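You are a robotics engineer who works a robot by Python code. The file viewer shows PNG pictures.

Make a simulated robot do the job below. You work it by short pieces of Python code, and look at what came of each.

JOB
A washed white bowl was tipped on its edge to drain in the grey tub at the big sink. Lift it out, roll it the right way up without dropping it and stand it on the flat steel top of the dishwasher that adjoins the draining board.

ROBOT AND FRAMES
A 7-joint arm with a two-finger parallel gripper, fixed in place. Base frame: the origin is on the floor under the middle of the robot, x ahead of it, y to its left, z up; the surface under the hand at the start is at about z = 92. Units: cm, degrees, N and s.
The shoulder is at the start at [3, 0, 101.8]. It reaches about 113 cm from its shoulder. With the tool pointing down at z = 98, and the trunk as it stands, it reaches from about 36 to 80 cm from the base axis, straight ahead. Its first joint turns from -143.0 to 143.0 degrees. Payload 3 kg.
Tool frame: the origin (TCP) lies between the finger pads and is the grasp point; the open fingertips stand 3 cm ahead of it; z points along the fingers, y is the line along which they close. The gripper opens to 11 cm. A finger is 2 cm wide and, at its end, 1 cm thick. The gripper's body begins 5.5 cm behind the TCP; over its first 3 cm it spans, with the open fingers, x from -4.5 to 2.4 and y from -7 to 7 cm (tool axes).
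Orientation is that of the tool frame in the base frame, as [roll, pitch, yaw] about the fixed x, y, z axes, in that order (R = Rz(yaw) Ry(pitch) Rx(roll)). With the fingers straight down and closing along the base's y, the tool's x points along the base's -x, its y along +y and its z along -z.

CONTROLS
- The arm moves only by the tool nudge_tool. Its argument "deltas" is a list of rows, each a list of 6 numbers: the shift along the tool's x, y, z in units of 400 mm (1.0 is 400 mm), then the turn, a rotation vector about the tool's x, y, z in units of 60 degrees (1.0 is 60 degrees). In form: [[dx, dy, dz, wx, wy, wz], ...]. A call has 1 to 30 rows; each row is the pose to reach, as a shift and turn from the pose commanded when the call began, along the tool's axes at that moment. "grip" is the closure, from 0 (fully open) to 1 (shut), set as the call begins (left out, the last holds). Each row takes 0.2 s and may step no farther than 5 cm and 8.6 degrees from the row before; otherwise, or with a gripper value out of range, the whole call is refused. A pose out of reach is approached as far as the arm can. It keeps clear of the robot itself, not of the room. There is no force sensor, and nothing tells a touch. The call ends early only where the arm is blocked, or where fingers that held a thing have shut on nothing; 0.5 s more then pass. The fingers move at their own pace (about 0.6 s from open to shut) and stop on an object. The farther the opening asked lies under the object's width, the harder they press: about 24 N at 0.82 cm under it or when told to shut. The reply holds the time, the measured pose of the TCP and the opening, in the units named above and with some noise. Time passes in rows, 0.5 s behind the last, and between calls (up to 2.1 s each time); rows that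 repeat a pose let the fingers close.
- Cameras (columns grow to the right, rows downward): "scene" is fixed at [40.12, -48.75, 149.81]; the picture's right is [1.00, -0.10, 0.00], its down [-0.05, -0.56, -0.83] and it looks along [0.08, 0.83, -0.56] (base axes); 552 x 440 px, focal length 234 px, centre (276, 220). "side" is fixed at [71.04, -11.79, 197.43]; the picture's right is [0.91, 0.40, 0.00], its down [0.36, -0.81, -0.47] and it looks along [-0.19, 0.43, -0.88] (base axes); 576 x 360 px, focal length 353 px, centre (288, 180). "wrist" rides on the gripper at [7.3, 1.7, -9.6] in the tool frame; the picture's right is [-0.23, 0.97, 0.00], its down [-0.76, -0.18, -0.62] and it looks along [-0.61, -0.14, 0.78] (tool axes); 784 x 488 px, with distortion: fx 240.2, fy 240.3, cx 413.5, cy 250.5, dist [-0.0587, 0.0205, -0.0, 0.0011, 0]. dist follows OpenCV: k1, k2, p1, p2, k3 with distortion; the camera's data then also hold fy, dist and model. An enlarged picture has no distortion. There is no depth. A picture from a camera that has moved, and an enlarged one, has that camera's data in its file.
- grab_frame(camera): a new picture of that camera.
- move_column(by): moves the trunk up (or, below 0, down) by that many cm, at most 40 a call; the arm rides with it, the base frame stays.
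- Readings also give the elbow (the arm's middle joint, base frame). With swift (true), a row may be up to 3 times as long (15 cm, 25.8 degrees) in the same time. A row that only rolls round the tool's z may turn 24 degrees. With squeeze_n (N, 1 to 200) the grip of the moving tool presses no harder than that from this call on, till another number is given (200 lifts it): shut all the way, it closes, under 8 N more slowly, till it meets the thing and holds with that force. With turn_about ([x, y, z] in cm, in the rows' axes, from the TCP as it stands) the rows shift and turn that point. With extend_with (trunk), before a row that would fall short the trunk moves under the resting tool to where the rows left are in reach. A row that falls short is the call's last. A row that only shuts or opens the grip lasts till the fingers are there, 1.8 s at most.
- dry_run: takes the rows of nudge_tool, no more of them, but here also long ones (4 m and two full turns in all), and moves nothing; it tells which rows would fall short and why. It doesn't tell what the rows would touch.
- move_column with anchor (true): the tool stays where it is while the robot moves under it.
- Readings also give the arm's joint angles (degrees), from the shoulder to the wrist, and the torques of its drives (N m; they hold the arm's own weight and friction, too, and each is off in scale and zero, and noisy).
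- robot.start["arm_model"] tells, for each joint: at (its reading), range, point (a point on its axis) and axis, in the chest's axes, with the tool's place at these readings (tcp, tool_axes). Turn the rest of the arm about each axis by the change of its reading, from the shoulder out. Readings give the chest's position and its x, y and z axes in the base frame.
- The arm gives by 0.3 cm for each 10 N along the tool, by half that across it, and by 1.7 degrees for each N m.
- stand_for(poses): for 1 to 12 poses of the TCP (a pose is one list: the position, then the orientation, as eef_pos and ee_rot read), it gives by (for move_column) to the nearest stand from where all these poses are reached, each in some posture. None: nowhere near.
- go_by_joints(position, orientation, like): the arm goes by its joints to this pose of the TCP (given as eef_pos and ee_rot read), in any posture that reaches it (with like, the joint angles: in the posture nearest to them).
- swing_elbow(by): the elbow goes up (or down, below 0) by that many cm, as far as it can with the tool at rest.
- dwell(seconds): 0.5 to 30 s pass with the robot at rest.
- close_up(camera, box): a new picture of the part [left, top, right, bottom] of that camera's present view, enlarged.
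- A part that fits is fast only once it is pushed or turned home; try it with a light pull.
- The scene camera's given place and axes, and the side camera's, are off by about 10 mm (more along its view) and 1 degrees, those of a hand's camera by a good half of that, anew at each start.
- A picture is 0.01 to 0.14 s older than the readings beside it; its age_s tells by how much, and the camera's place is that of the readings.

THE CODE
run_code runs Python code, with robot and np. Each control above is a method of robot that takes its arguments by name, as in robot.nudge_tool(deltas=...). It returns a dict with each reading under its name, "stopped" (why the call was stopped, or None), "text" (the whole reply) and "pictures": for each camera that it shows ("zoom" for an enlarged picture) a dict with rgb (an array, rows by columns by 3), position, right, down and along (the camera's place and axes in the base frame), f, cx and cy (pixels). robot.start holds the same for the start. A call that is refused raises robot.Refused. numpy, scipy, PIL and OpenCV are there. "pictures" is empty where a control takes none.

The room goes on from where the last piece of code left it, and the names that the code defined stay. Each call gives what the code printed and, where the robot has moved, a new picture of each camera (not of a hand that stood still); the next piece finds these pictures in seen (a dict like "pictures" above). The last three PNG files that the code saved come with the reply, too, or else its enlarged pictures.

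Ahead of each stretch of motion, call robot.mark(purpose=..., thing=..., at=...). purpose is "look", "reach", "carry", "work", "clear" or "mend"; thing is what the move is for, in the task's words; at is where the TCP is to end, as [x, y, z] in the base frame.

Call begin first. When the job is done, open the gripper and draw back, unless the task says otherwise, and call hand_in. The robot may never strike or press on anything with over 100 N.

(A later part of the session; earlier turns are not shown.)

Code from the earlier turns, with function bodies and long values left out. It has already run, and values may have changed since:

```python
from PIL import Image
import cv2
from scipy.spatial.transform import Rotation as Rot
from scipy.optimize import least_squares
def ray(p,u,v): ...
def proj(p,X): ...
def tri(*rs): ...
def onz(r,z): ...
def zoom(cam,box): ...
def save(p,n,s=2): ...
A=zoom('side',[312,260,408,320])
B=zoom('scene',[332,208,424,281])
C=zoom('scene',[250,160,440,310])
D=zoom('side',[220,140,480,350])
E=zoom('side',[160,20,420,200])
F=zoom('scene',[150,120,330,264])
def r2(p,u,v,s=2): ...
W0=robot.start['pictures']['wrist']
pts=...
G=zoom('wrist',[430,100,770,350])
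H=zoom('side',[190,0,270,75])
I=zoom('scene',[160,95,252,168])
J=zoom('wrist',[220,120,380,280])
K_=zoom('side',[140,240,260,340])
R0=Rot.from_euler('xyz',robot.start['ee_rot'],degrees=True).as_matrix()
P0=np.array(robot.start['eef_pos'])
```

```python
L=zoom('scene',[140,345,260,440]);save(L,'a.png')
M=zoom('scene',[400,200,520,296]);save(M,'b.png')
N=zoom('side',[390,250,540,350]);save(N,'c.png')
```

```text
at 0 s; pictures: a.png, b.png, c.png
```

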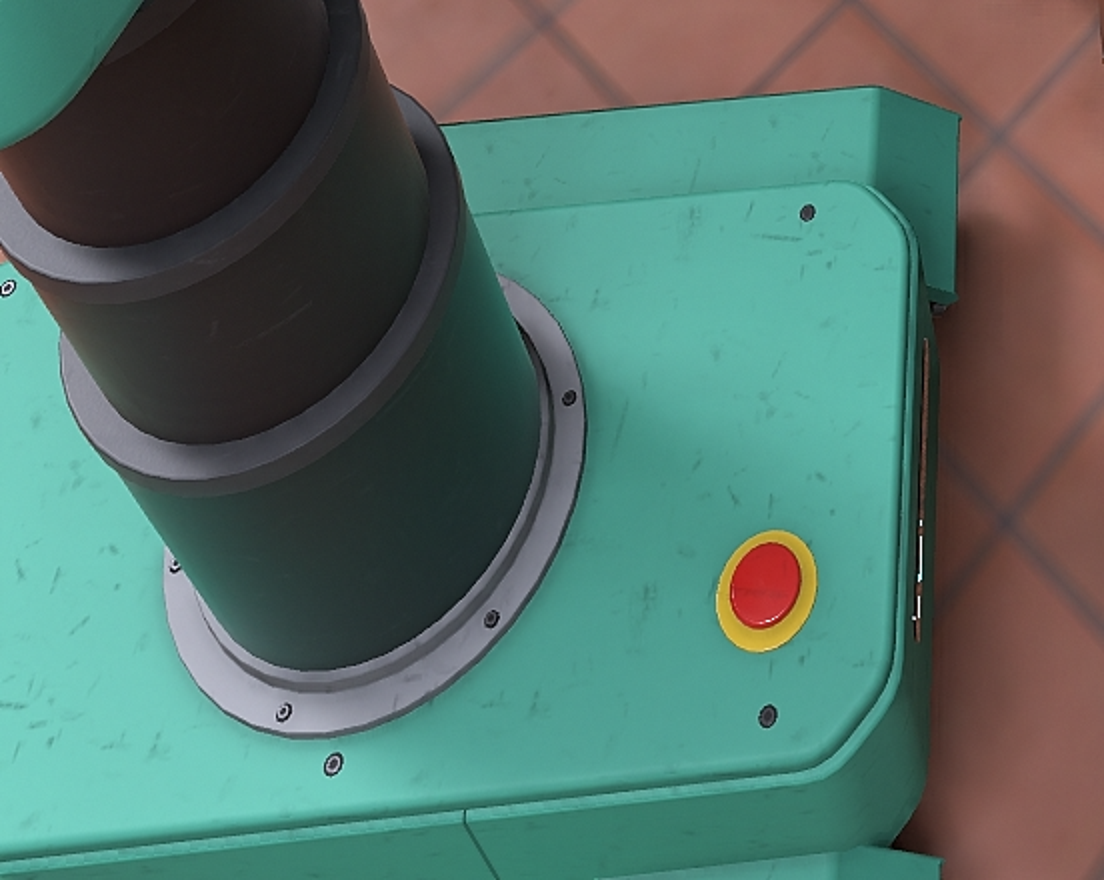

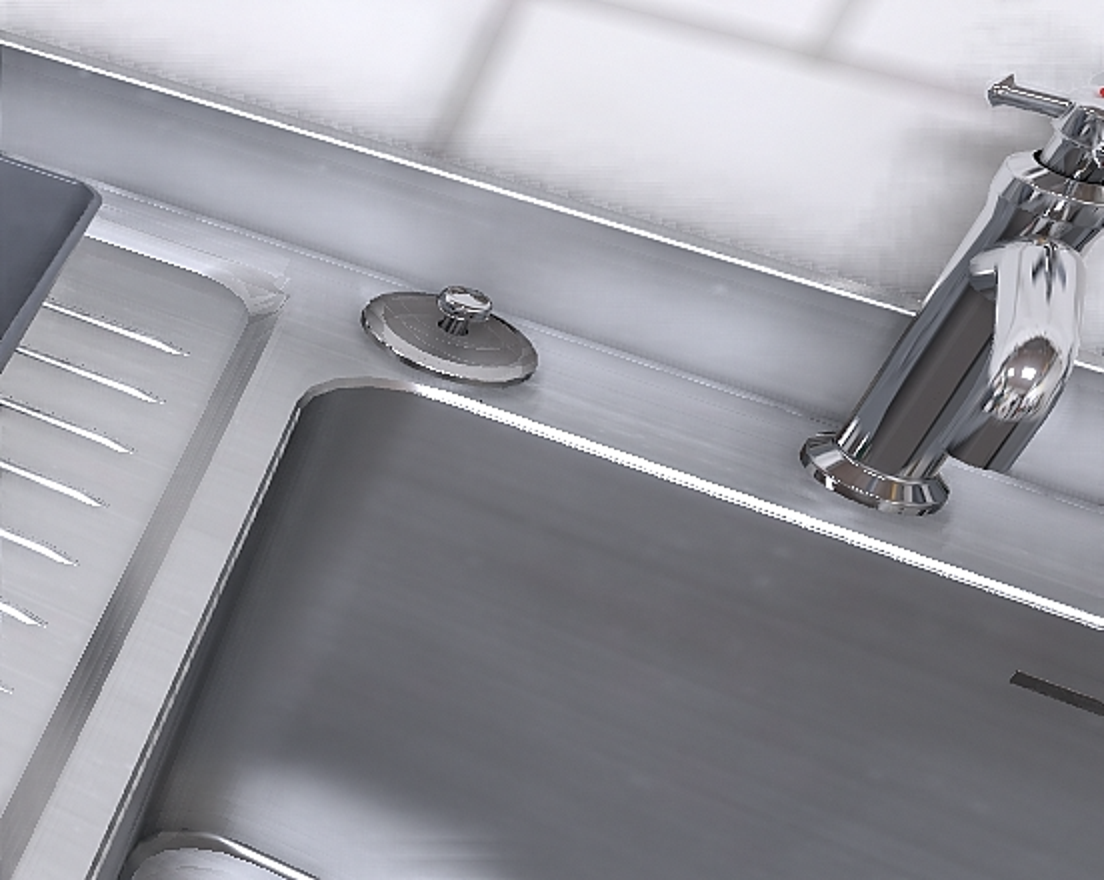

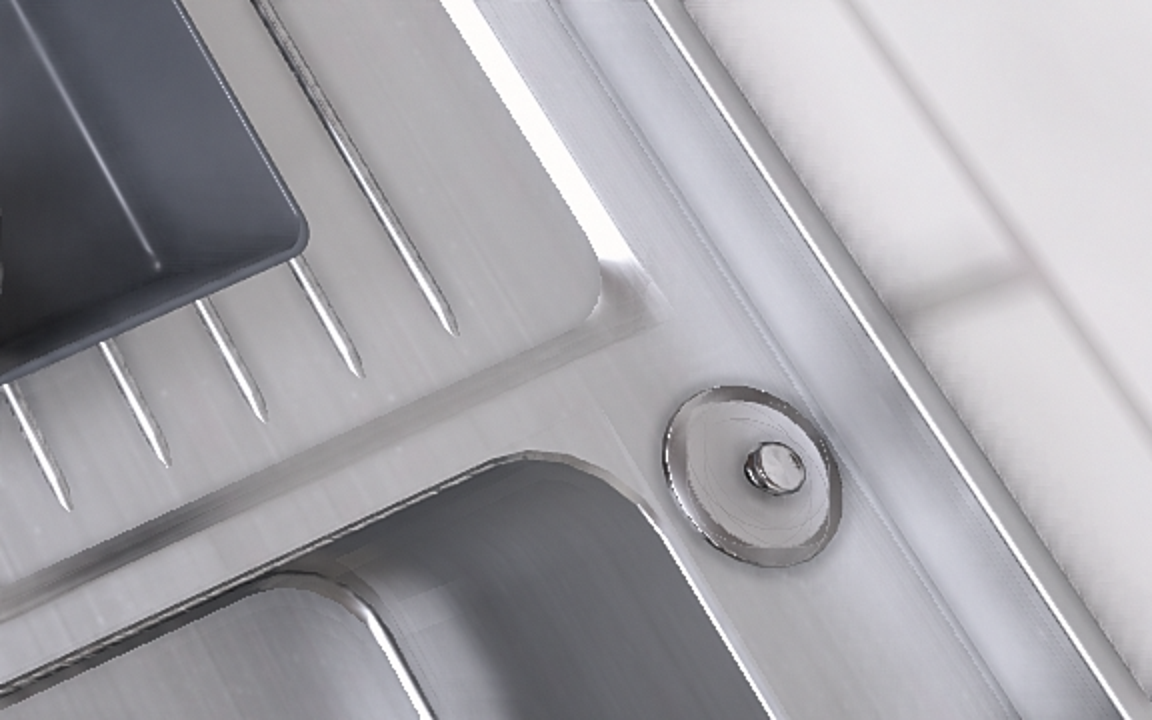

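```python
for p in (A,D,E,H,K_,N): p['cam']='side'
for p in (B,C,F,I,L,M): p['cam']='scene'
for p in (W0,G,J): p['cam']='wrist'
def zoom(cam,box):
    p=robot.close_up(camera=cam,box=box)['pictures']['zoom'];p['cam']=cam;return p
def corr(p,c):
    Rm=np.stack([p['right'],p['down'],p['along']],1)
    R2=Rm@Rot.from_rotvec(np.radians(c[3:])).as_matrix()
    q=dict(p);q['position']=np.array(p['position'])+Rm@c[:3];q['right'],q['down'],q['along']=R2.T
    return q
pts['dw_front_right'].append((J,569,783))
pts['brush_hole'].append((G,1319,294))
pts['timer_top'].append((G,1142,280))
pts['sponge1'].append((G,253,856));pts['sponge2'].append((G,444,810))
pts.update({'scrA':[(K_,502,549),(L,767,716),(J,477,183)],'scrB':[(K_,667,238),(L,807,213)],
'scrC':[(K_,246,425),(L,333,764)],'f1':[(K_,460,281),(L,569,398)],'f2':[(K_,362,395),(L,491,618)],'f3':[(K_,226,379),(L,283,712)],
'plug':[(N,781,466),(M,466,299)],'rib9':[(N,457,336),(M,188,355)],'rib8':[(N,361,378),(M,164,402)],'rib5':[(N,70,512),(M,79,564)],
'ribs2':[(D,583,686),(C,852,718)],
'fs1':[(H,341,468),(I,440,574)],'fs2':[(H,371,477),(I,471,573)],'rs':[(H,393,240),(I,459,381)],
})
def T0(t): return P0+R0@np.array(t,float)
known=[(T0((0,-6.4,3)),I,499,782),(T0((0,5.5,3)),I,552,686),(T0((0,-6.4,3)),H,413,648),
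(T0((1,5.5,3)),G,528,310),(T0((-1,5.5,3)),G,515,440),(T0((1,-5.5,3)),J,916,624),(T0((-1,-5.5,3)),J,1004,785)]
cams=['scene','side','wrist']
def BA(pts,known,extra=None):
    names=list(pts)
    X0=np.array([tri(*[r2(*q) for q in pts[k]])[0] for k in names])
    def f(x):
        c={n:x[6*i:6*i+6] for i,n in enumerate(cams)};X=dict(zip(names,x[18:].reshape(-1,3)))
        r=[]
        for k in names:
            for p,u,v in pts[k]:
                q=corr(p,c[p['cam']]);d=np.linalg.norm(X[k]-q['position'])
                sig=np.hypot(1.0,0.1*p['f']/d)
                r+=list((proj(q,X[k])[0]-[u/2,v/2])/sig)
        for Xk,p,u,v in known:
            q=corr(p,c[p['cam']]);d=np.linalg.norm(Xk-q['position'])
            r+=list((proj(q,Xk)[0]-[u/2,v/2])/np.hypot(1.0,0.1*p['f']/d))
        for n in cams:
            s=0.6 if n=='wrist' else 1
            r+=list(c[n]/(s*np.array([.7,.7,1.2,.7,.7,.7])))
        for g in (['dw_front_right','dw_front_left','dw_back_right'],['tub_near_dw','tub_far_dw','tub_far_sink','tub_near_sink'],['scrA','scrB','scrC'],['f1','f2','f3']):
            z=np.array([X[k][2] for k in g]);r+=list((z-z.mean())/0.15)
        r+=[(X['scrA'][0]-X['scrB'][0])/.1,(X['scrA'][1]+X['scrB'][1])/.15]
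        if extra: r+=extra(X)
        return np.array(r)
    s=least_squares(f,np.r_[np.zeros(18),X0.ravel()],loss='soft_l1')
    c={n:s.x[6*i:6*i+6] for i,n in enumerate(cams)};X=dict(zip(names,s.x[18:].reshape(-1,3)))
    return c,X,s
CC,XX,s=BA(pts,known)
print(CC,s.cost,len(s.fun),np.abs(s.fun).max())
sd=np.sqrt(np.diag(np.linalg.inv(s.jac.T@s.jac)))[18:].reshape(-1,3)
for (k,v),e in zip(XX.items(),sd):print(k,v,e)
```

```text
{'scene': array([-0.5 ,  0.04, -0.27,  0.78, -0.58, -0.22]), 'side': array([-0.04,  0.03, -0.21, -0.18, -0.07,  0.42]), 'wrist': array([-0.29, -0.16,  1.95, -0.15, -0.2 , -0.49])} 10.343160257175569 167 2.714991623046636
tub_near_dw [ 44.6   29.95 100.36] [0.25 0.3  0.33]
tub_far_dw [ 66.51  51.94 100.35] [0.3  0.39 0.33]
tub_far_sink [ 97.1   21.24 100.43] [0.47 0.4  0.35]
tub_near_sink [ 75.12  -0.67 100.35] [0.4  0.35 0.34]
tub_floor_far_dw [66.59 49.08 90.51] [0.32 0.47 0.47]
dw_front_right [28.76 29.78 91.67] [0.22 0.16 0.25]
dw_front_left [-14.24  72.54  91.65] [0.35 0.47 0.3 ]
dw_back_right [72.8  73.95 91.59] [0.35 0.53 0.31]
timer_top [25.97 94.05 97.58] [0.2  0.41 0.31]
sponge1 [54.73 64.   94.64] [0.24 0.26 0.28]
sponge2 [52.37 74.58 94.96] [0.25 0.3  0.3 ]
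rib0 [43.66 29.29 89.18] [0.28 0.37 0.45]
brush_hole [ 30.57 105.16  93.18] [0.24 0.56 0.37]
scrA [ 20.12 -10.82  23.78] [0.5  0.13 0.88]
scrB [20.1  10.83 23.81] [0.49 0.13 0.89]
scrC [  0.64 -10.89  23.8 ] [0.57 0.18 0.9 ]
f1 [ 8.9   2.71 24.48] [0.52 0.2  0.97]
f2 [ 6.85 -6.24 24.48] [0.55 0.19 0.97]
f3 [-1.95 -8.98 24.47] [0.59 0.2  0.98]
plug [118.09  22.97  92.38] [0.55 0.44 0.49]
rib9 [106.58  23.87  89.28] [0.5  0.4  0.47]
rib8 [103.33  20.61  89.4 ] [0.49 0.39 0.46]
rib5 [93.83 10.98 89.42] [0.47 0.36 0.44]
ribs2 [84.18  1.44 89.51] [0.47 0.37 0.48]
fs1 [ 14.38  55.61 122.87] [0.16 0.29 0.18]
fs2 [ 15.45  55.62 122.88] [0.16 0.29 0.18]
rs [ 15.32  59.56 128.59] [0.16 0.29 0.17]
at 0 s; pictures: none, as the robot has not moved
```

```python
def cp(p): return corr(p,CC[p['cam']])
rimA=np.array([(258,368),(266,340),(300,298),(350,255),(420,218),(500,186),(600,160),(700,146),(760,145),(820,155),(860,177),(877,210),(868,245),(835,283),(780,322),(700,362),(600,395),(500,418),(420,426),(350,424),(300,413),(268,393)])/2
rimB=np.array([(318,558),(326,535),(360,492),(420,430),(500,357),(580,290),(640,245),(675,225),(690,225),(684,250),(640,293),(400,514),(350,553),(326,566)])/2
def basis(n):
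    n=n/np.linalg.norm(n);u=np.array([0,0,1.])-n[2]*n
    if np.linalg.norm(u)<1e-6:u=np.array([1.,0,0])
    u/=np.linalg.norm(u);return u,np.cross(n,u),n
def nvec(az,el): az,el=np.radians([az,el]);return np.array([np.cos(el)*np.cos(az),np.cos(el)*np.sin(az),np.sin(el)])
def circ(c,n,r,N=360):
    u,v,n=basis(n);t=np.linspace(0,2*np.pi,N+1);return c+r*(np.outer(np.cos(t),u)+np.outer(np.sin(t),v))
def dpoly(P,Q):
    a=Q[:-1];b=Q[1:];d=b-a
    t=np.clip(((P[:,None]-a)*d).sum(2)/np.maximum((d*d).sum(1),1e-12),0,1)
    return np.linalg.norm(P[:,None]-(a+t[...,None]*d),axis=2).min(1)
def f(x):
    Cc=circ(x[:3],nvec(x[3],x[4]),x[5])
    return np.r_[dpoly(rimA,proj(cp(A),Cc)),dpoly(rimB,proj(cp(B),Cc))]
c0=tri(r2(cp(A),568,285),r2(cp(B),504,394));print(c0)
s=least_squares(f,np.r_[c0[0],135,30,7.5],loss='soft_l1');print(s.x,np.abs(s.fun).max());xb=s.x
def mask(p,th):
    g=cv2.GaussianBlur(p['rgb'],(3,3),0).astype(float)[...,0]
    m=(g>th).astype(np.uint8);n,l,st,_=cv2.connectedComponentsWithStats(m)
    u,v=proj(cp(p),xb[:3])[0].astype(int);return (l==l[v,u]).astype(np.uint8)
def over(p,curves,n,s=2):
    im=cv2.resize(p['rgb'],None,fx=s,fy=s,interpolation=cv2.INTER_CUBIC).copy()
    for i,Cc in enumerate(curves):
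        cv2.polylines(im,[(proj(cp(p),Cc)*s*16).astype(np.int32)],False,[(255,0,0),(0,200,0),(0,0,255),(255,160,0)][i%4],1,cv2.LINE_AA,4)
    Image.fromarray(im).save(n)
nb=nvec(xb[3],xb[4])
prof=[(0,xb[5]),(2,xb[5]-.4),(4,xb[5]-1.0),(5.5,5.3),(7,4)]
cur=[circ(xb[:3]-nb*h,nb,r) for h,r in prof]
over(A,cur,'a.png');over(B,cur,'b.png')
```

```text
(array([80.59, 14.91, 97.07]), [0.01, 0.01])
[ 80.44  15.01  97.   134.3   27.9    7.38] 2.9832236376012538
at 0 s; pictures: a.png, b.png
```

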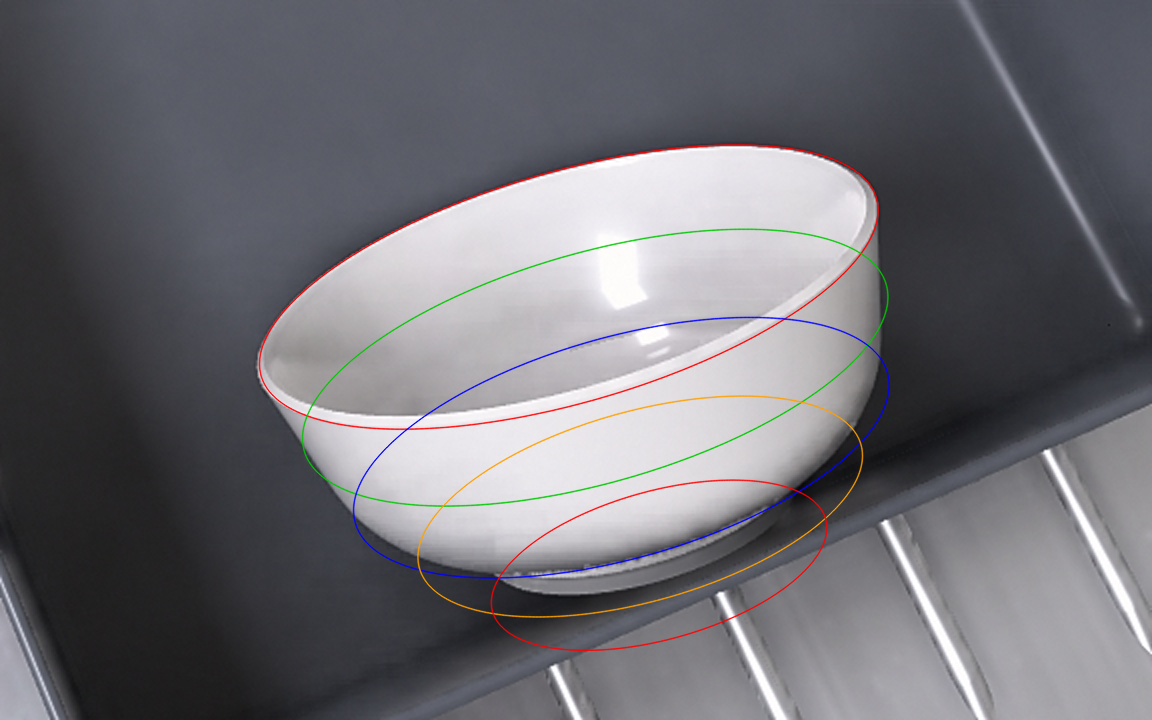

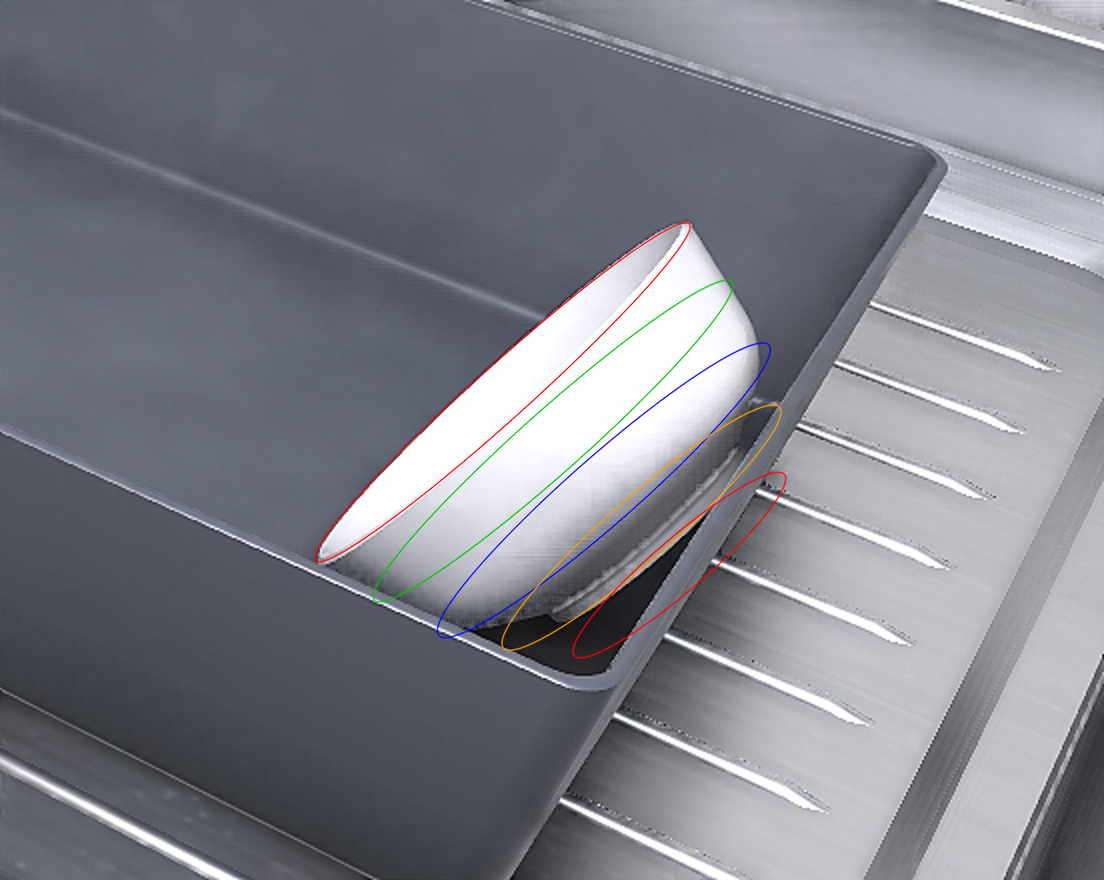

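```python
from scipy.spatial import ConvexHull
from scipy.interpolate import PchipInterpolator
bA=np.array([(275,405),(310,455),(345,500),(380,535),(430,560),(490,572),(878,250),(880,320),(876,380),(858,425),(830,460),(795,490)])/2
fA=np.array([(497,576),(520,589),(570,595),(640,588),(700,569),(760,535),(790,505)])/2
bB=np.array([(702,243),(730,290),(752,330),(759,365),(754,405),(742,445),(470,628),(510,622),(550,612)])/2
fB=np.array([(556,619),(564,621),(600,603),(660,558),(710,512)])/2
hs=np.array([0,1.5,3,4,4.8,5.5])
def body(c,n,rs):
    pi=PchipInterpolator(hs,rs);return np.vstack([circ(c-n*h,n,pi(h),120) for h in np.linspace(0,hs[-1],18)])
def hull(p,P):
    U=proj(cp(p),P);h=ConvexHull(U).vertices;return U[np.r_[h,h[0]]]
def f(x):
    n=nvec(x[3],x[4]);Cc=circ(x[:3],n,x[5]);Bd=body(x[:3],n,x[5:11]);Ft=circ(x[:3]-n*x[11],n,x[12])
    return np.r_[dpoly(rimA,proj(cp(A),Cc)),dpoly(rimB[[0,1,2,3,4,5,6,7,8,11,12,13]],proj(cp(B),Cc)),dpoly(bA,hull(A,Bd)),dpoly(bB,hull(B,Bd)),dpoly(fA,proj(cp(A),Ft)),dpoly(fB,proj(cp(B),Ft)),(x[6]-(x[5]+x[7])/2)*5]
s=least_squares(f,np.r_[xb,7.0,6.6,6.0,5.2,3.9,6.1,3.7],loss='soft_l1');print(s.x,np.abs(s.fun).max());xB=s.x
cb=xB[:3];nb=nvec(xB[3],xB[4])
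cur=[circ(cb-nb*h,nb,r) for h,r in list(zip(hs,xB[5:11]))+[xB[11:13]]]
over(A,cur,'a.png');over(B,cur,'b.png')
print('lowest',body(cb,nb,xB[5:11])[:,2].min(),'top',cb+basis(nb)[0]*xB[5])
print(robot.start['arm_model'])
```

```text
[ 80.43  15.    97.03 134.27  27.85   7.39   6.98   6.5    6.     4.8
   3.83   5.9    3.63] 3.0893781844449864
lowest 89.82015620013911 top [ 82.84  12.53 103.56]
{'at': [-92.02, 14.92, 8.51, 10.41, -12.01, 30.76, 79.38], 'range': [[-141.0, 141.0], [-24.0, 37.0], [-36.0, 36.0], [-17.0, 37.0], [-164.0, 164.0], [-39.0, 39.0], [-172.0, 172.0]], 'point': [[2.98, -0.01, -8.35], [2.79, 5.42, 13.35], [3.49, 15.53, 23.51], [10.6, 39.47, 36.61], [11.93, 46.54, 36.89], [14.94, 62.57, 27.53], [14.94, 62.57, 21.53]], 'axis': [[0.0002, 0.0001, -1.0], [-2.9981, -0.1059, -0.0005], [-0.0499, 1.4194, -1.4082], [-3.8516, 0.6889, 0.8309], [0.1842, 0.9821, 0.0396], [-2.9486, 0.553, -0.0004], [0.0001, -0.0002, -1.0]], 'slides': [False, False, False, False, False, False, False], 'tcp': [14.94, 62.57, 8.03], 'tool_axes': [[-1.0, 0.0001, -0.0001], [0.0001, 1.0, -0.0002], [0.0001, -0.0002, -1.0]]}
at 0 s; pictures: a.png, b.png
```

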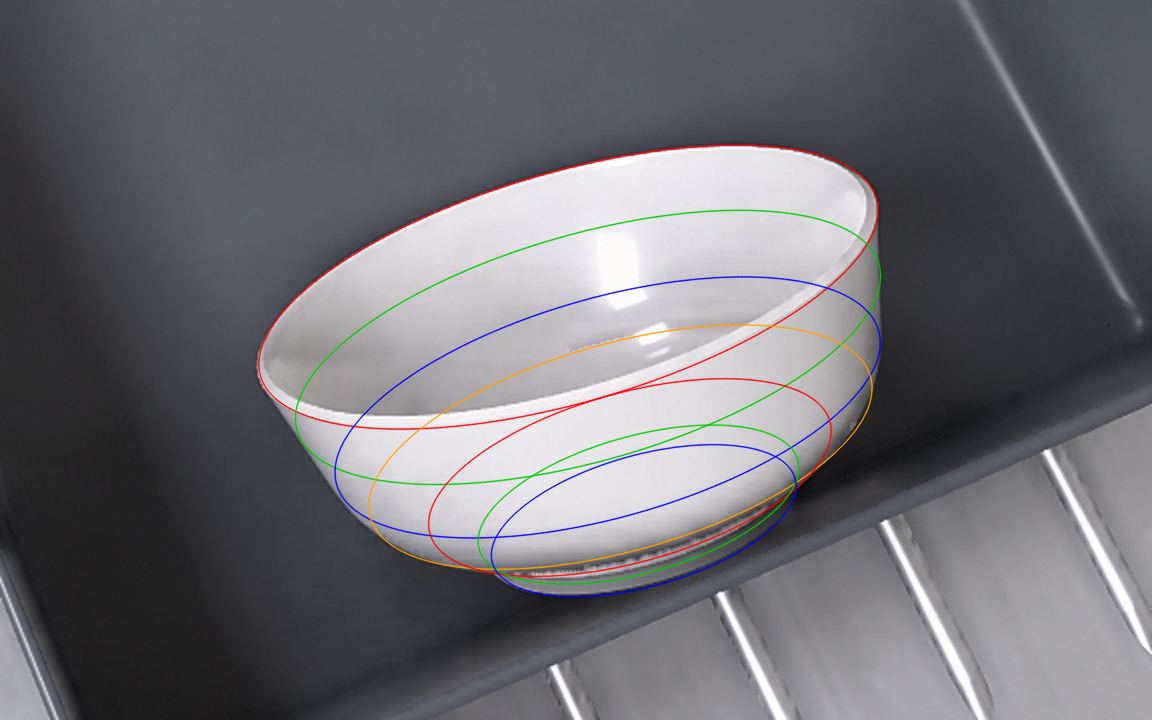

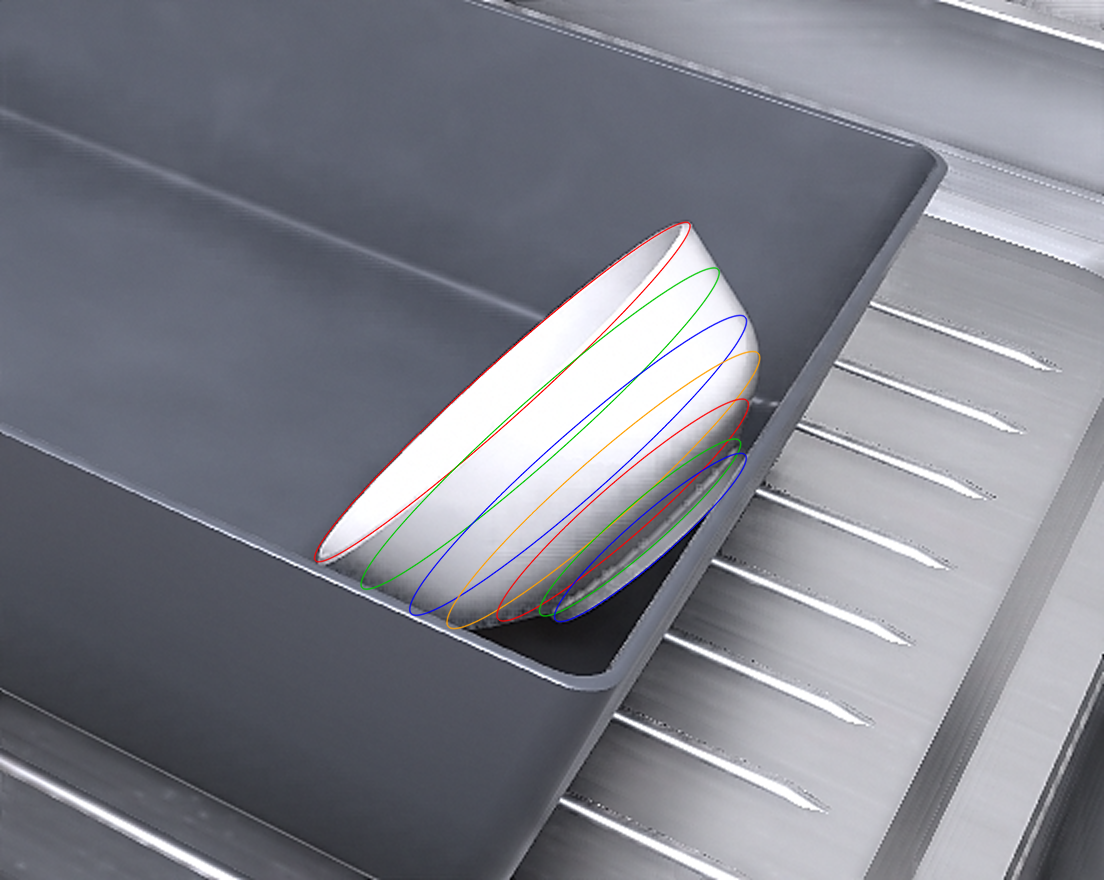

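```python
from scipy.spatial.transform import Slerp
Pc=P0.copy();Rc=Rot.from_euler('xyz',[180,0,180],degrees=True).as_matrix()
def rows_of(path,P=None,R=None):
    P=Pc if P is None else P;R=Rc if R is None else R
    return [[float(v) for v in np.r_[R.T@(p-P)/40,np.degrees(Rot.from_matrix(R.T@r).as_rotvec())/60]] for p,r in path]
def steps(path,P=None,R=None):
    pp=[(Pc if P is None else P,Rc if R is None else R)]+list(path)
    return np.array([(np.linalg.norm(b[0]-a[0]),np.degrees(Rot.from_matrix(a[1].T@b[1]).magnitude())) for a,b in zip(pp,pp[1:])])
def bez(Ps,t):
    Ps=[np.array(p,float) for p in Ps]
    while len(Ps)>1: Ps=[a+(b-a)*t for a,b in zip(Ps,Ps[1:])]
    return Ps[0]
def slerp(Ra,Rb,t): return Ra@Rot.from_rotvec(Rot.from_matrix(Ra.T@Rb).as_rotvec()*t).as_matrix()
def sm(t): t=np.clip(t,0,1);return t*t*(3-2*t)
def eul(R): return Rot.from_matrix(R).as_euler('xyz',degrees=True)
def grasp_pose(cb,nb,r=7.39,al=16.5,depth=2.8):
    u,v,n=basis(nb);a=np.radians(al)
    z=-n*np.cos(a)-u*np.sin(a);y=-u*np.cos(a)+n*np.sin(a);x=np.cross(y,z)
    return cb+u*(r-0.17)+z*(depth-3),np.stack([x,y,z],1)
Pg,Rg=grasp_pose(cb,nb);print(Pg,eul(Rg),Rg)
Ppre=Pg-7*Rg[:,2]
N1=26
path1=[(bez([Pc,Pc+[20,-8,1],Ppre-14*Rg[:,2],Ppre],sm(t)),slerp(Rc,Rg,sm(t/0.92))) for t in np.arange(1,N1+1)/N1]
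print(steps(path1).max(0))
def upright(n):
    ax=np.cross(n,[0,0,1]);return Rot.from_rotvec(ax/np.linalg.norm(ax)*np.arccos(n[2])).as_matrix()
foot_t=Rg.T@(cb-nb*xB[11]-Pg);print('foot in tool',foot_t)
for yaw in (0,25):
    Rp=Rot.from_euler('z',yaw,degrees=True).as_matrix()@upright(nb)@Rg
    Pp=np.array([28,56,91.7])-Rp@foot_t
    print(Pp,eul(Rp))
    full=path1[1::2]+[(Pg,Rg),(Pg+[-2,2,14],Rg),(Pp+[0,0,15],Rp),(Pp,Rp)]
    print(robot.dry_run(deltas=rows_of(full))['text'])
print(robot.stand_for(poses=[list(Pg)+list(eul(Rg)),list(Pp)+list(eul(Rp))])['text'])
```

```text
[ 82.69  12.69 103.55] [-134.35    0.   -135.73] [[-0.72 -0.49  0.5 ]
 [-0.7   0.5  -0.51]
 [ 0.   -0.72 -0.7 ]]
[5.57 3.93]
foot in tool [-0.    5.25  7.91]
[33.08 50.79 97.79] [ 163.5     0.   -135.73]
every row is in reach
[34.81 53.42 97.79] [ 163.5     0.   -110.73]
every row is in reach
by: 0.0
at 0 s; pictures: scene, wrist, side
```

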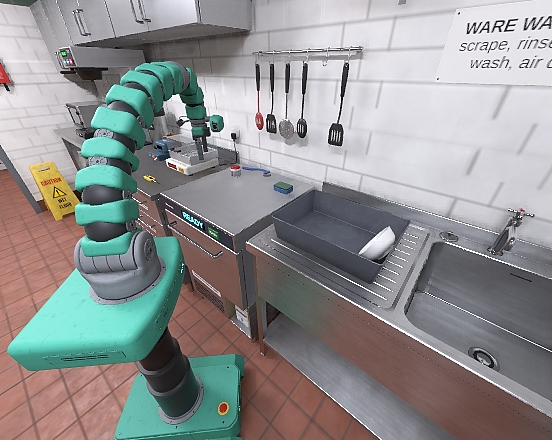

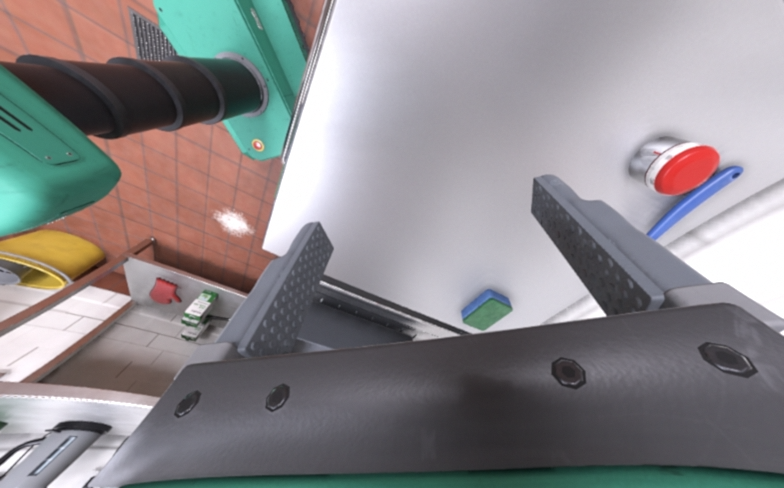

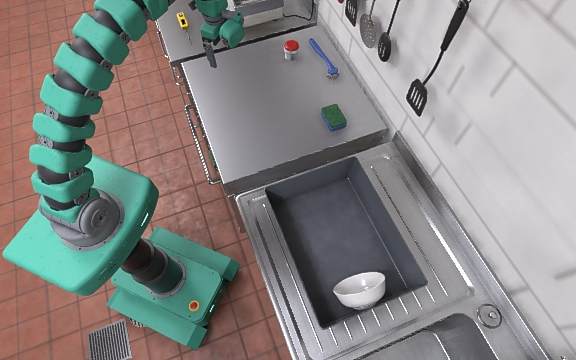

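```python
def trap(N,a=4,b=5):
    v=np.ones(N);v[:a]=np.minimum(v[:a],(np.arange(a)+.7)/(a+.3));v[-b:]=np.minimum(v[-b:],((np.arange(b)+.5)/(b+.3))[::-1]);return np.cumsum(v)/v.sum()
def arc(Ps,ss):
    Q=np.array([bez(Ps,t) for t in np.linspace(0,1,400)]);l=np.r_[0,np.cumsum(np.linalg.norm(np.diff(Q,axis=0),axis=1))];l/=l[-1]
    return np.stack([np.interp(ss,l,Q[:,i]) for i in range(3)],1)
def go(path,**k):
    global Pc,Rc,last
    last=robot.nudge_tool(deltas=rows_of(path),**k);print(last['text'])
    if last['stopped'] is None: Pc,Rc=np.array(path[-1][0],float),path[-1][1]
    else: print('STOPPED',last['stopped'])
    print('commanded',Pc,eul(Rc));return last
ss=trap(23)
path1=[(p,slerp(Rc,Rg,sm(s_/0.98))) for p,s_ in zip(arc([Pc,Pc+[20,-8,1],Ppre-14*Rg[:,2],Ppre],ss),ss)]
print(steps(path1).max(0));d=robot.dry_run(deltas=rows_of(path1))['text'];print(d)
assert 'every row' in d
robot.mark(purpose='reach',thing='white bowl',at=[float(v) for v in Ppre])
go(path1,grip=0.6)
```

```text
[4.41 5.2 ]
every row is in reach
time: 5.8
eef_pos: [79.25, 16.15, 108.35]
ee_rot: [-134.2, 0.1, -135.9]
opening: 4.37
joint angles: [-41.8, 21.6, 11.2, 9.1, -56.6, 22.0, -4.9]
joint torques: [0.55, -24.53, -3.0, -6.3, -1.65, 0.08, 0.13]
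elbow: [45.5, 21.61, 133.13]
joints allow a turn about the tool's z of: [210.0, -170.0]
trunk travel left (down, up): [-39.6, 9.4]
chest position: [0.05, 0.09, 110.12]
chest axes: [[1.0, 0.0, -0.0008], [0.0, 1.0, -0.0001], [0.0008, 0.0001, 1.0]]
commanded [ 79.19  16.27 108.44] [-134.35    0.   -135.73]
at 6 s; pictures: scene, wrist, side
```

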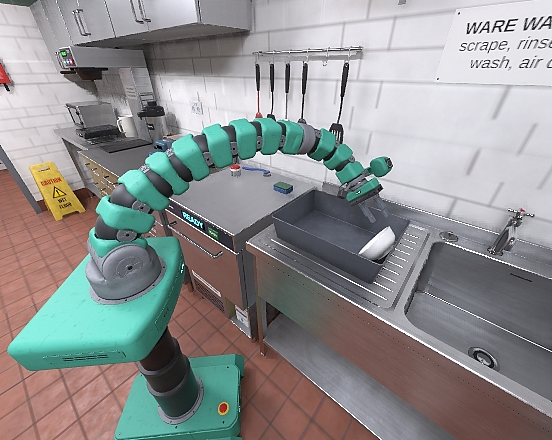

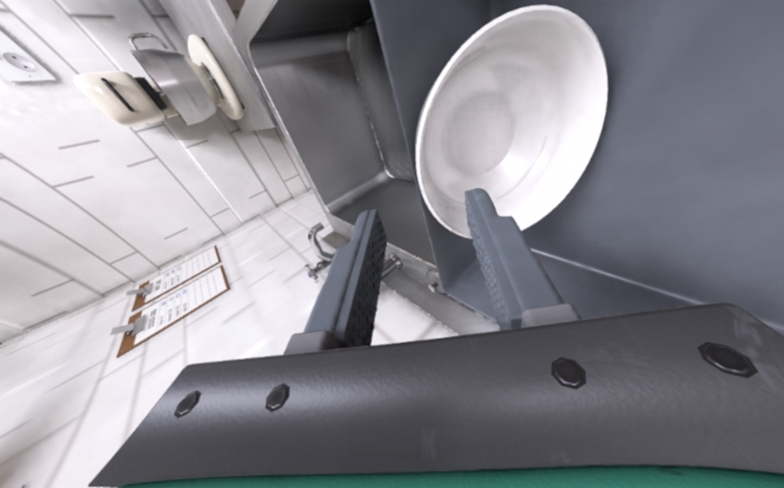

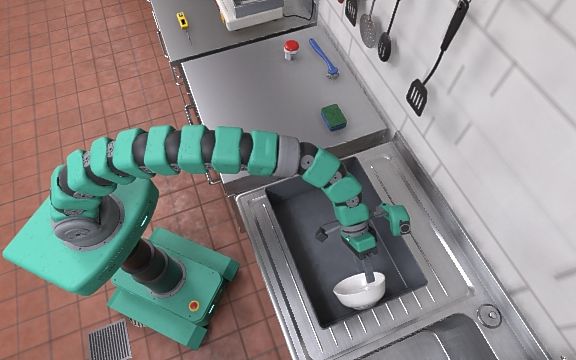

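```python
P1=np.array(last['eef_pos']);R1=Rot.from_euler('xyz',last['ee_rot'],degrees=True).as_matrix();o1=last['opening']
def fingers(P,R,o):
    out=[]
    for s_ in(-1,1):
        y=s_*o/2
        out.append(np.array([P+R@np.array(t) for t in[(1,y,-3),(1,y,3),(-1,y,3),(-1,y,-3)]]))
    return out
A1=zoom('side',[318,255,414,315]);B1=zoom('scene',[328,192,420,265]);W1=zoom('wrist',[300,0,640,290])
cur=[circ(cb,nb,xB[5])]+fingers(P1,R1,o1)
over(A1,cur,'a.png');over(B1,cur,'b.png');over(W1,cur,'c.png')
```

```text
at 6 s; pictures: a.png, b.png, c.png
```

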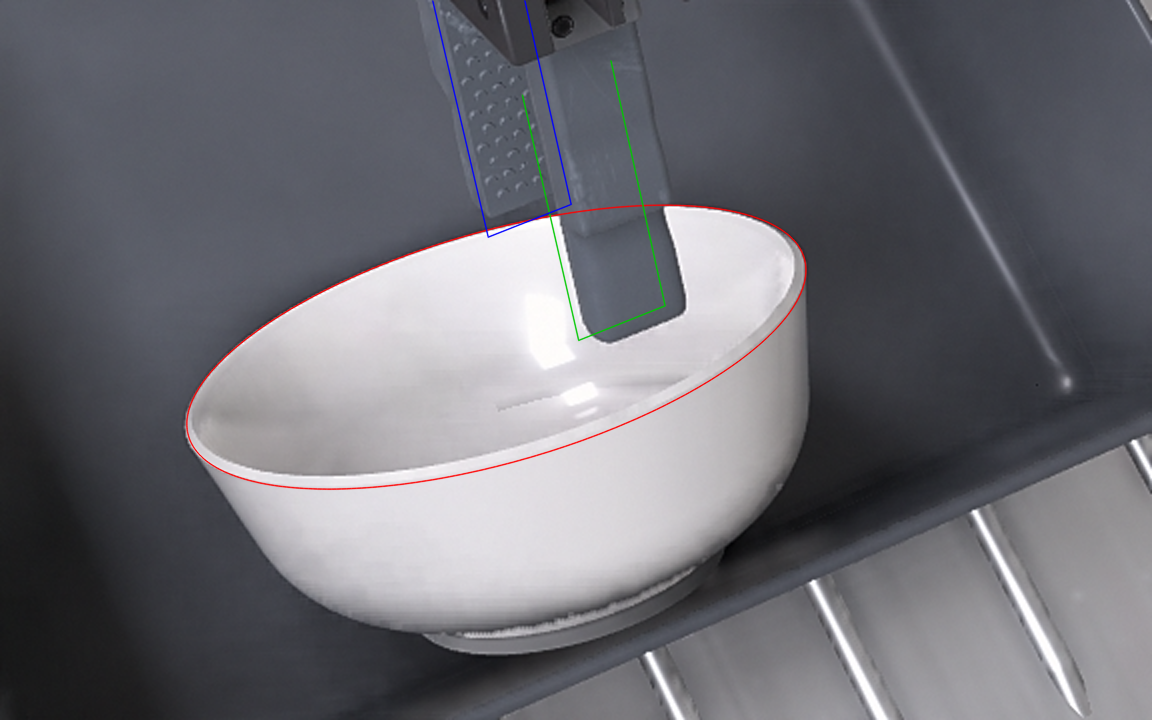

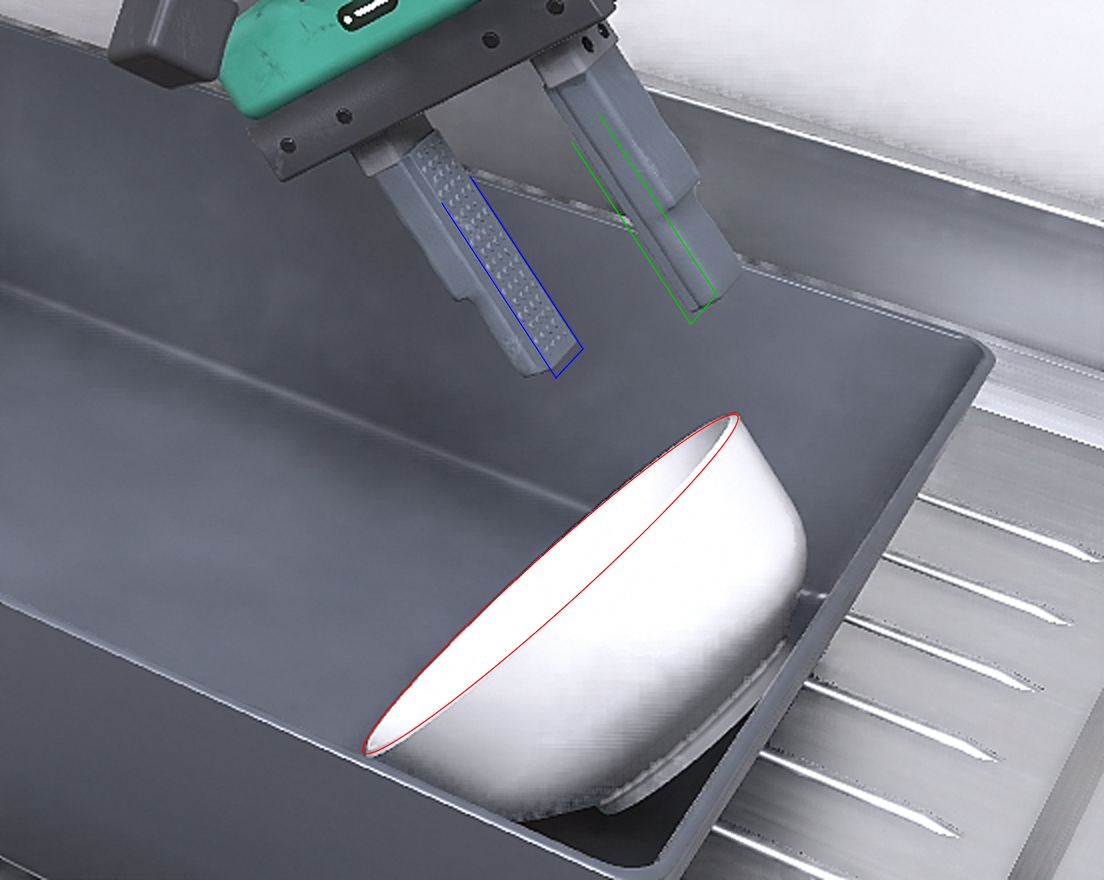

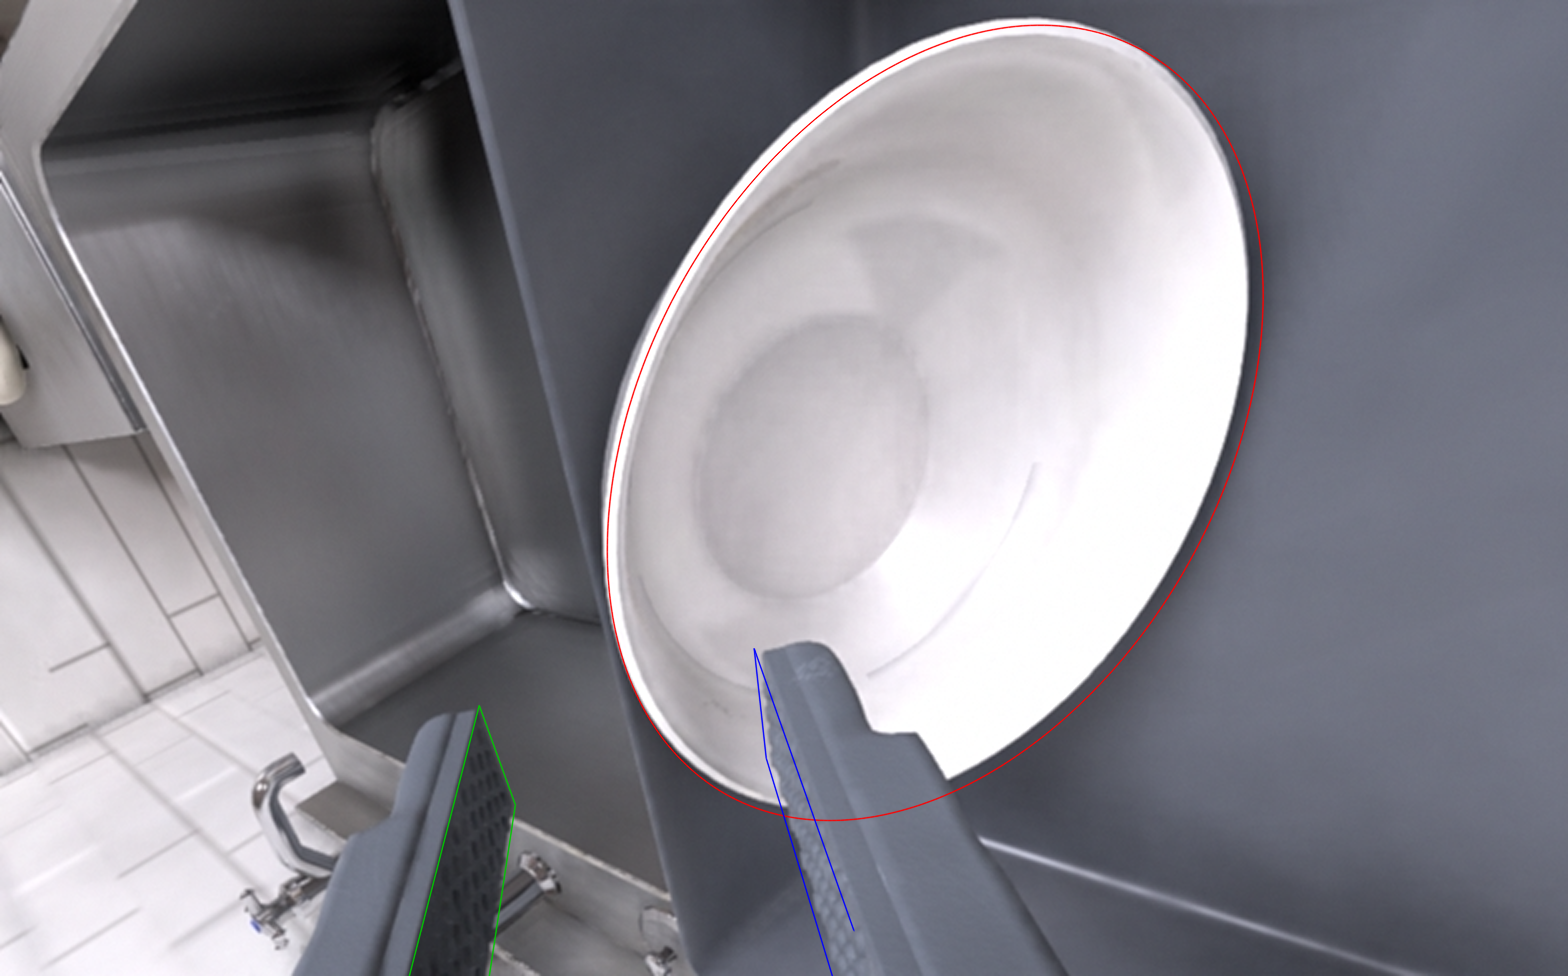

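```python
def T1(t): return P1+R1@np.array(t,float)
h=o1/2+0.03
known2=known+[(T1((1,h,3)),B1,551,369),(T1((-1,h,3)),B1,577,340),(T1((1,-h,3)),B1,688,312),(T1((1,h,3)),A1,488,217),
(T1((1,h,3)),W1,762,652),(T1((1,-h,3)),W1,477,709),(T1((-1,-h,3)),W1,516,805)]
g=W1['rgb'][...,0];m=(g>185).astype(np.uint8);n_,l,st,_=cv2.connectedComponentsWithStats(m);m=(l==l[200,550]).astype(np.uint8)
ct=max(cv2.findContours(m,cv2.RETR_EXTERNAL,cv2.CHAIN_APPROX_NONE)[0],key=len)[:,0].astype(float)+.5
dd=dpoly(ct,proj(cp(W1),circ(cb,nb,xB[5])));ct=ct[(dd<11)&~((ct[:,0]>375)&(ct[:,0]<485)&(ct[:,1]>300))&~((ct[:,0]<330)&(ct[:,1]<260))];rimW=ct[::len(ct)//28]
Wf=dict(seen['wrist']);Wf['cam']='wrist'
pts2=dict(pts);pts2.update({'h1':[(B1,288,146),(Wf,1455,719)],'h2':[(B1,344,117),(Wf,1137,745)],'h3':[(B1,491,40),(Wf,555,795)],'h4':[(B1,556,6),(Wf,375,807)]})
names=list(pts2);X0=np.array([XX[k] if k in XX else tri(*[r2(cp(q[0]),*q[1:]) for q in pts2[k]])[0] for k in names])
def f(x):
    c={n:x[6*i:6*i+6] for i,n in enumerate(cams)};b=x[18:24];dz=x[24];X=dict(zip(names,x[25:].reshape(-1,3)));r=[]
    cache={}
    def Q(p):
        if id(p) not in cache: cache[id(p)]=corr(p,c[p['cam']])
        return cache[id(p)]
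    obs=[(X[k],p,u,v) for k in names for p,u,v in pts2[k]]+[(Xk+dz*(R0 if i<len(known) else R1)[:,2],p,u,v) for i,(Xk,p,u,v) in enumerate(known2)]
    for Xk,p,u,v in obs:
        q=Q(p);d=np.linalg.norm(Xk-q['position']);r+=list((proj(q,Xk)[0]-[u/2,v/2])/np.hypot(1.0,0.07*p['f']/d))
    for n in cams: r+=list(c[n]/((0.6 if n=='wrist' else 1)*np.array([.7,.7,1.2,.7,.7,.7])))
    for g in (['dw_front_right','dw_front_left','dw_back_right'],['tub_near_dw','tub_far_dw','tub_far_sink','tub_near_sink'],['scrA','scrB','scrC'],['f1','f2','f3']):
        z=np.array([X[k][2] for k in g]);r+=list((z-z.mean())/0.15)
    r+=[(X['scrA'][0]-X['scrB'][0])/.1,(X['scrA'][1]+X['scrB'][1])/.15,dz/.2]
    Cc=circ(b[:3],nvec(b[3],b[4]),b[5],120)
    r+=list(dpoly(rimA,proj(Q(A),Cc))/1.5)+list(dpoly(rimB[[0,1,2,3,4,5,6,7,8,11,12,13]],proj(Q(B),Cc))/1.5)+list(dpoly(rimW,proj(Q(W1),Cc))/1.5)
    return np.array(r)
s=least_squares(f,np.r_[np.concatenate([CC[n] for n in cams]),xB[:6],0,X0.ravel()],loss='soft_l1',max_nfev=40)
CC={n:s.x[6*i:6*i+6] for i,n in enumerate(cams)};XX=dict(zip(names,s.x[25:].reshape(-1,3)));b2=s.x[18:24]
print(CC,b2,s.x[24],s.cost,np.abs(s.fun).max())
for k in ['dw_front_right','dw_front_left','dw_back_right','tub_near_sink','tub_far_sink']:print(k,XX[k])
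for k in ['h1','h2','h3','h4']:print(R1.T@(XX[k]-P1))
cb=b2[:3];nb=nvec(b2[3],b2[4]);tipdz=s.x[24]
Pg,Rg=grasp_pose(cb,nb,r=b2[5]);print(Pg,eul(Rg),R1.T@(Pg-P1))
over(W1,[circ(cb,nb,b2[5])]+fingers(P1,R1,o1),'c.png',1)
```

```text
{'scene': array([-0.87,  0.23, -0.69,  0.78, -0.38, -0.07]), 'side': array([-0.26,  0.41, -0.58, -0.07,  0.03,  0.61]), 'wrist': array([-0.35, -0.13,  1.9 ,  0.01, -0.11, -0.22])} [ 80.53  14.72  96.73 134.2   27.76   7.41] -0.0061274742740395375 55.25114192254043 9.981086729155322
dw_front_right [28.63 29.76 91.46]
dw_front_left [-14.41  72.93  91.45]
dw_back_right [73.07 73.98 91.38]
tub_near_sink [ 75.09  -1.02 100.16]
tub_far_sink [ 97.25  20.88 100.25]
[ 1.98  4.82 -6.36]
[ 2.22  2.53 -6.42]
[ 2.29 -2.57 -6.42]
[ 2.29 -4.66 -6.4 ]
[ 82.78  12.41 103.27] [-134.26    0.   -135.8 ] [0.08 0.06 7.23]
at 6 s; pictures: c.png
```

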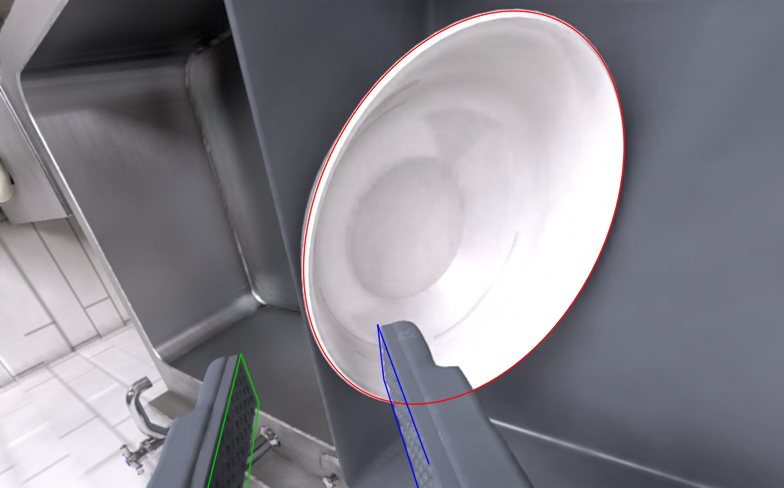

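```python
tgt=Pc+(Pg-P1)-0.05*Rg[:,1]
robot.mark(purpose='reach',thing='white bowl',at=[float(v) for v in Pg])
go([(Pc+(tgt-Pc)*s_,Rc) for s_ in trap(6,2,3)])
go([(Pc,Rc)],grip=1.0)
P2=np.array(last['eef_pos']);R2=Rot.from_euler('xyz',last['ee_rot'],degrees=True).as_matrix();o2=last['opening']
A2=zoom('side',[318,260,414,320]);B2=zoom('scene',[328,200,420,273]);W2=zoom('wrist',[300,0,784,420])
cur=[circ(cb,nb,b2[5]),circ(cb-nb*5.9,nb,3.63)]
over(A2,cur,'a.png');over(B2,cur,'b.png');over(W2,cur,'c.png',1)
```

```text
time: 7.5
eef_pos: [82.67, 12.46, 103.33]
ee_rot: [-134.2, 0.0, -135.9]
opening: 4.37
joint angles: [-38.4, 24.5, 11.5, 7.1, -53.0, 20.7, -9.1]
joint torques: [-0.24, -26.28, -2.87, -5.69, -1.54, 0.07, 0.1]
elbow: [48.72, 20.3, 127.98]
joints allow a turn about the tool's z of: [210.0, -170.0]
trunk travel left (down, up): [-39.6, 9.4]
chest position: [0.06, 0.09, 110.12]
chest axes: [[1.0, 0.0, -0.001], [0.0, 1.0, -0.0001], [0.001, 0.0001, 1.0]]
commanded [ 82.74  12.5  103.4 ] [-134.35    0.   -135.73]
time: 8.9
eef_pos: [82.71, 12.33, 103.48]
ee_rot: [-134.6, 0.1, -136.0]
opening: 0.38
joint angles: [-38.3, 24.4, 11.5, 7.1, -52.9, 20.7, -9.2]
joint torques: [1.47, -28.82, -2.55, -8.81, -2.15, -0.38, 0.04]
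elbow: [48.82, 19.94, 128.27]
joints allow a turn about the tool's z of: [210.0, -170.0]
trunk travel left (down, up): [-39.6, 9.4]
chest position: [0.05, 0.08, 110.13]
chest axes: [[1.0, 0.0, -0.0008], [0.0, 1.0, 0.0], [0.0008, 0.0, 1.0]]
commanded [ 82.74  12.5  103.4 ] [-134.35    0.   -135.73]
at 9 s; pictures: scene, wrist, side, a.png, b.png, c.png
```

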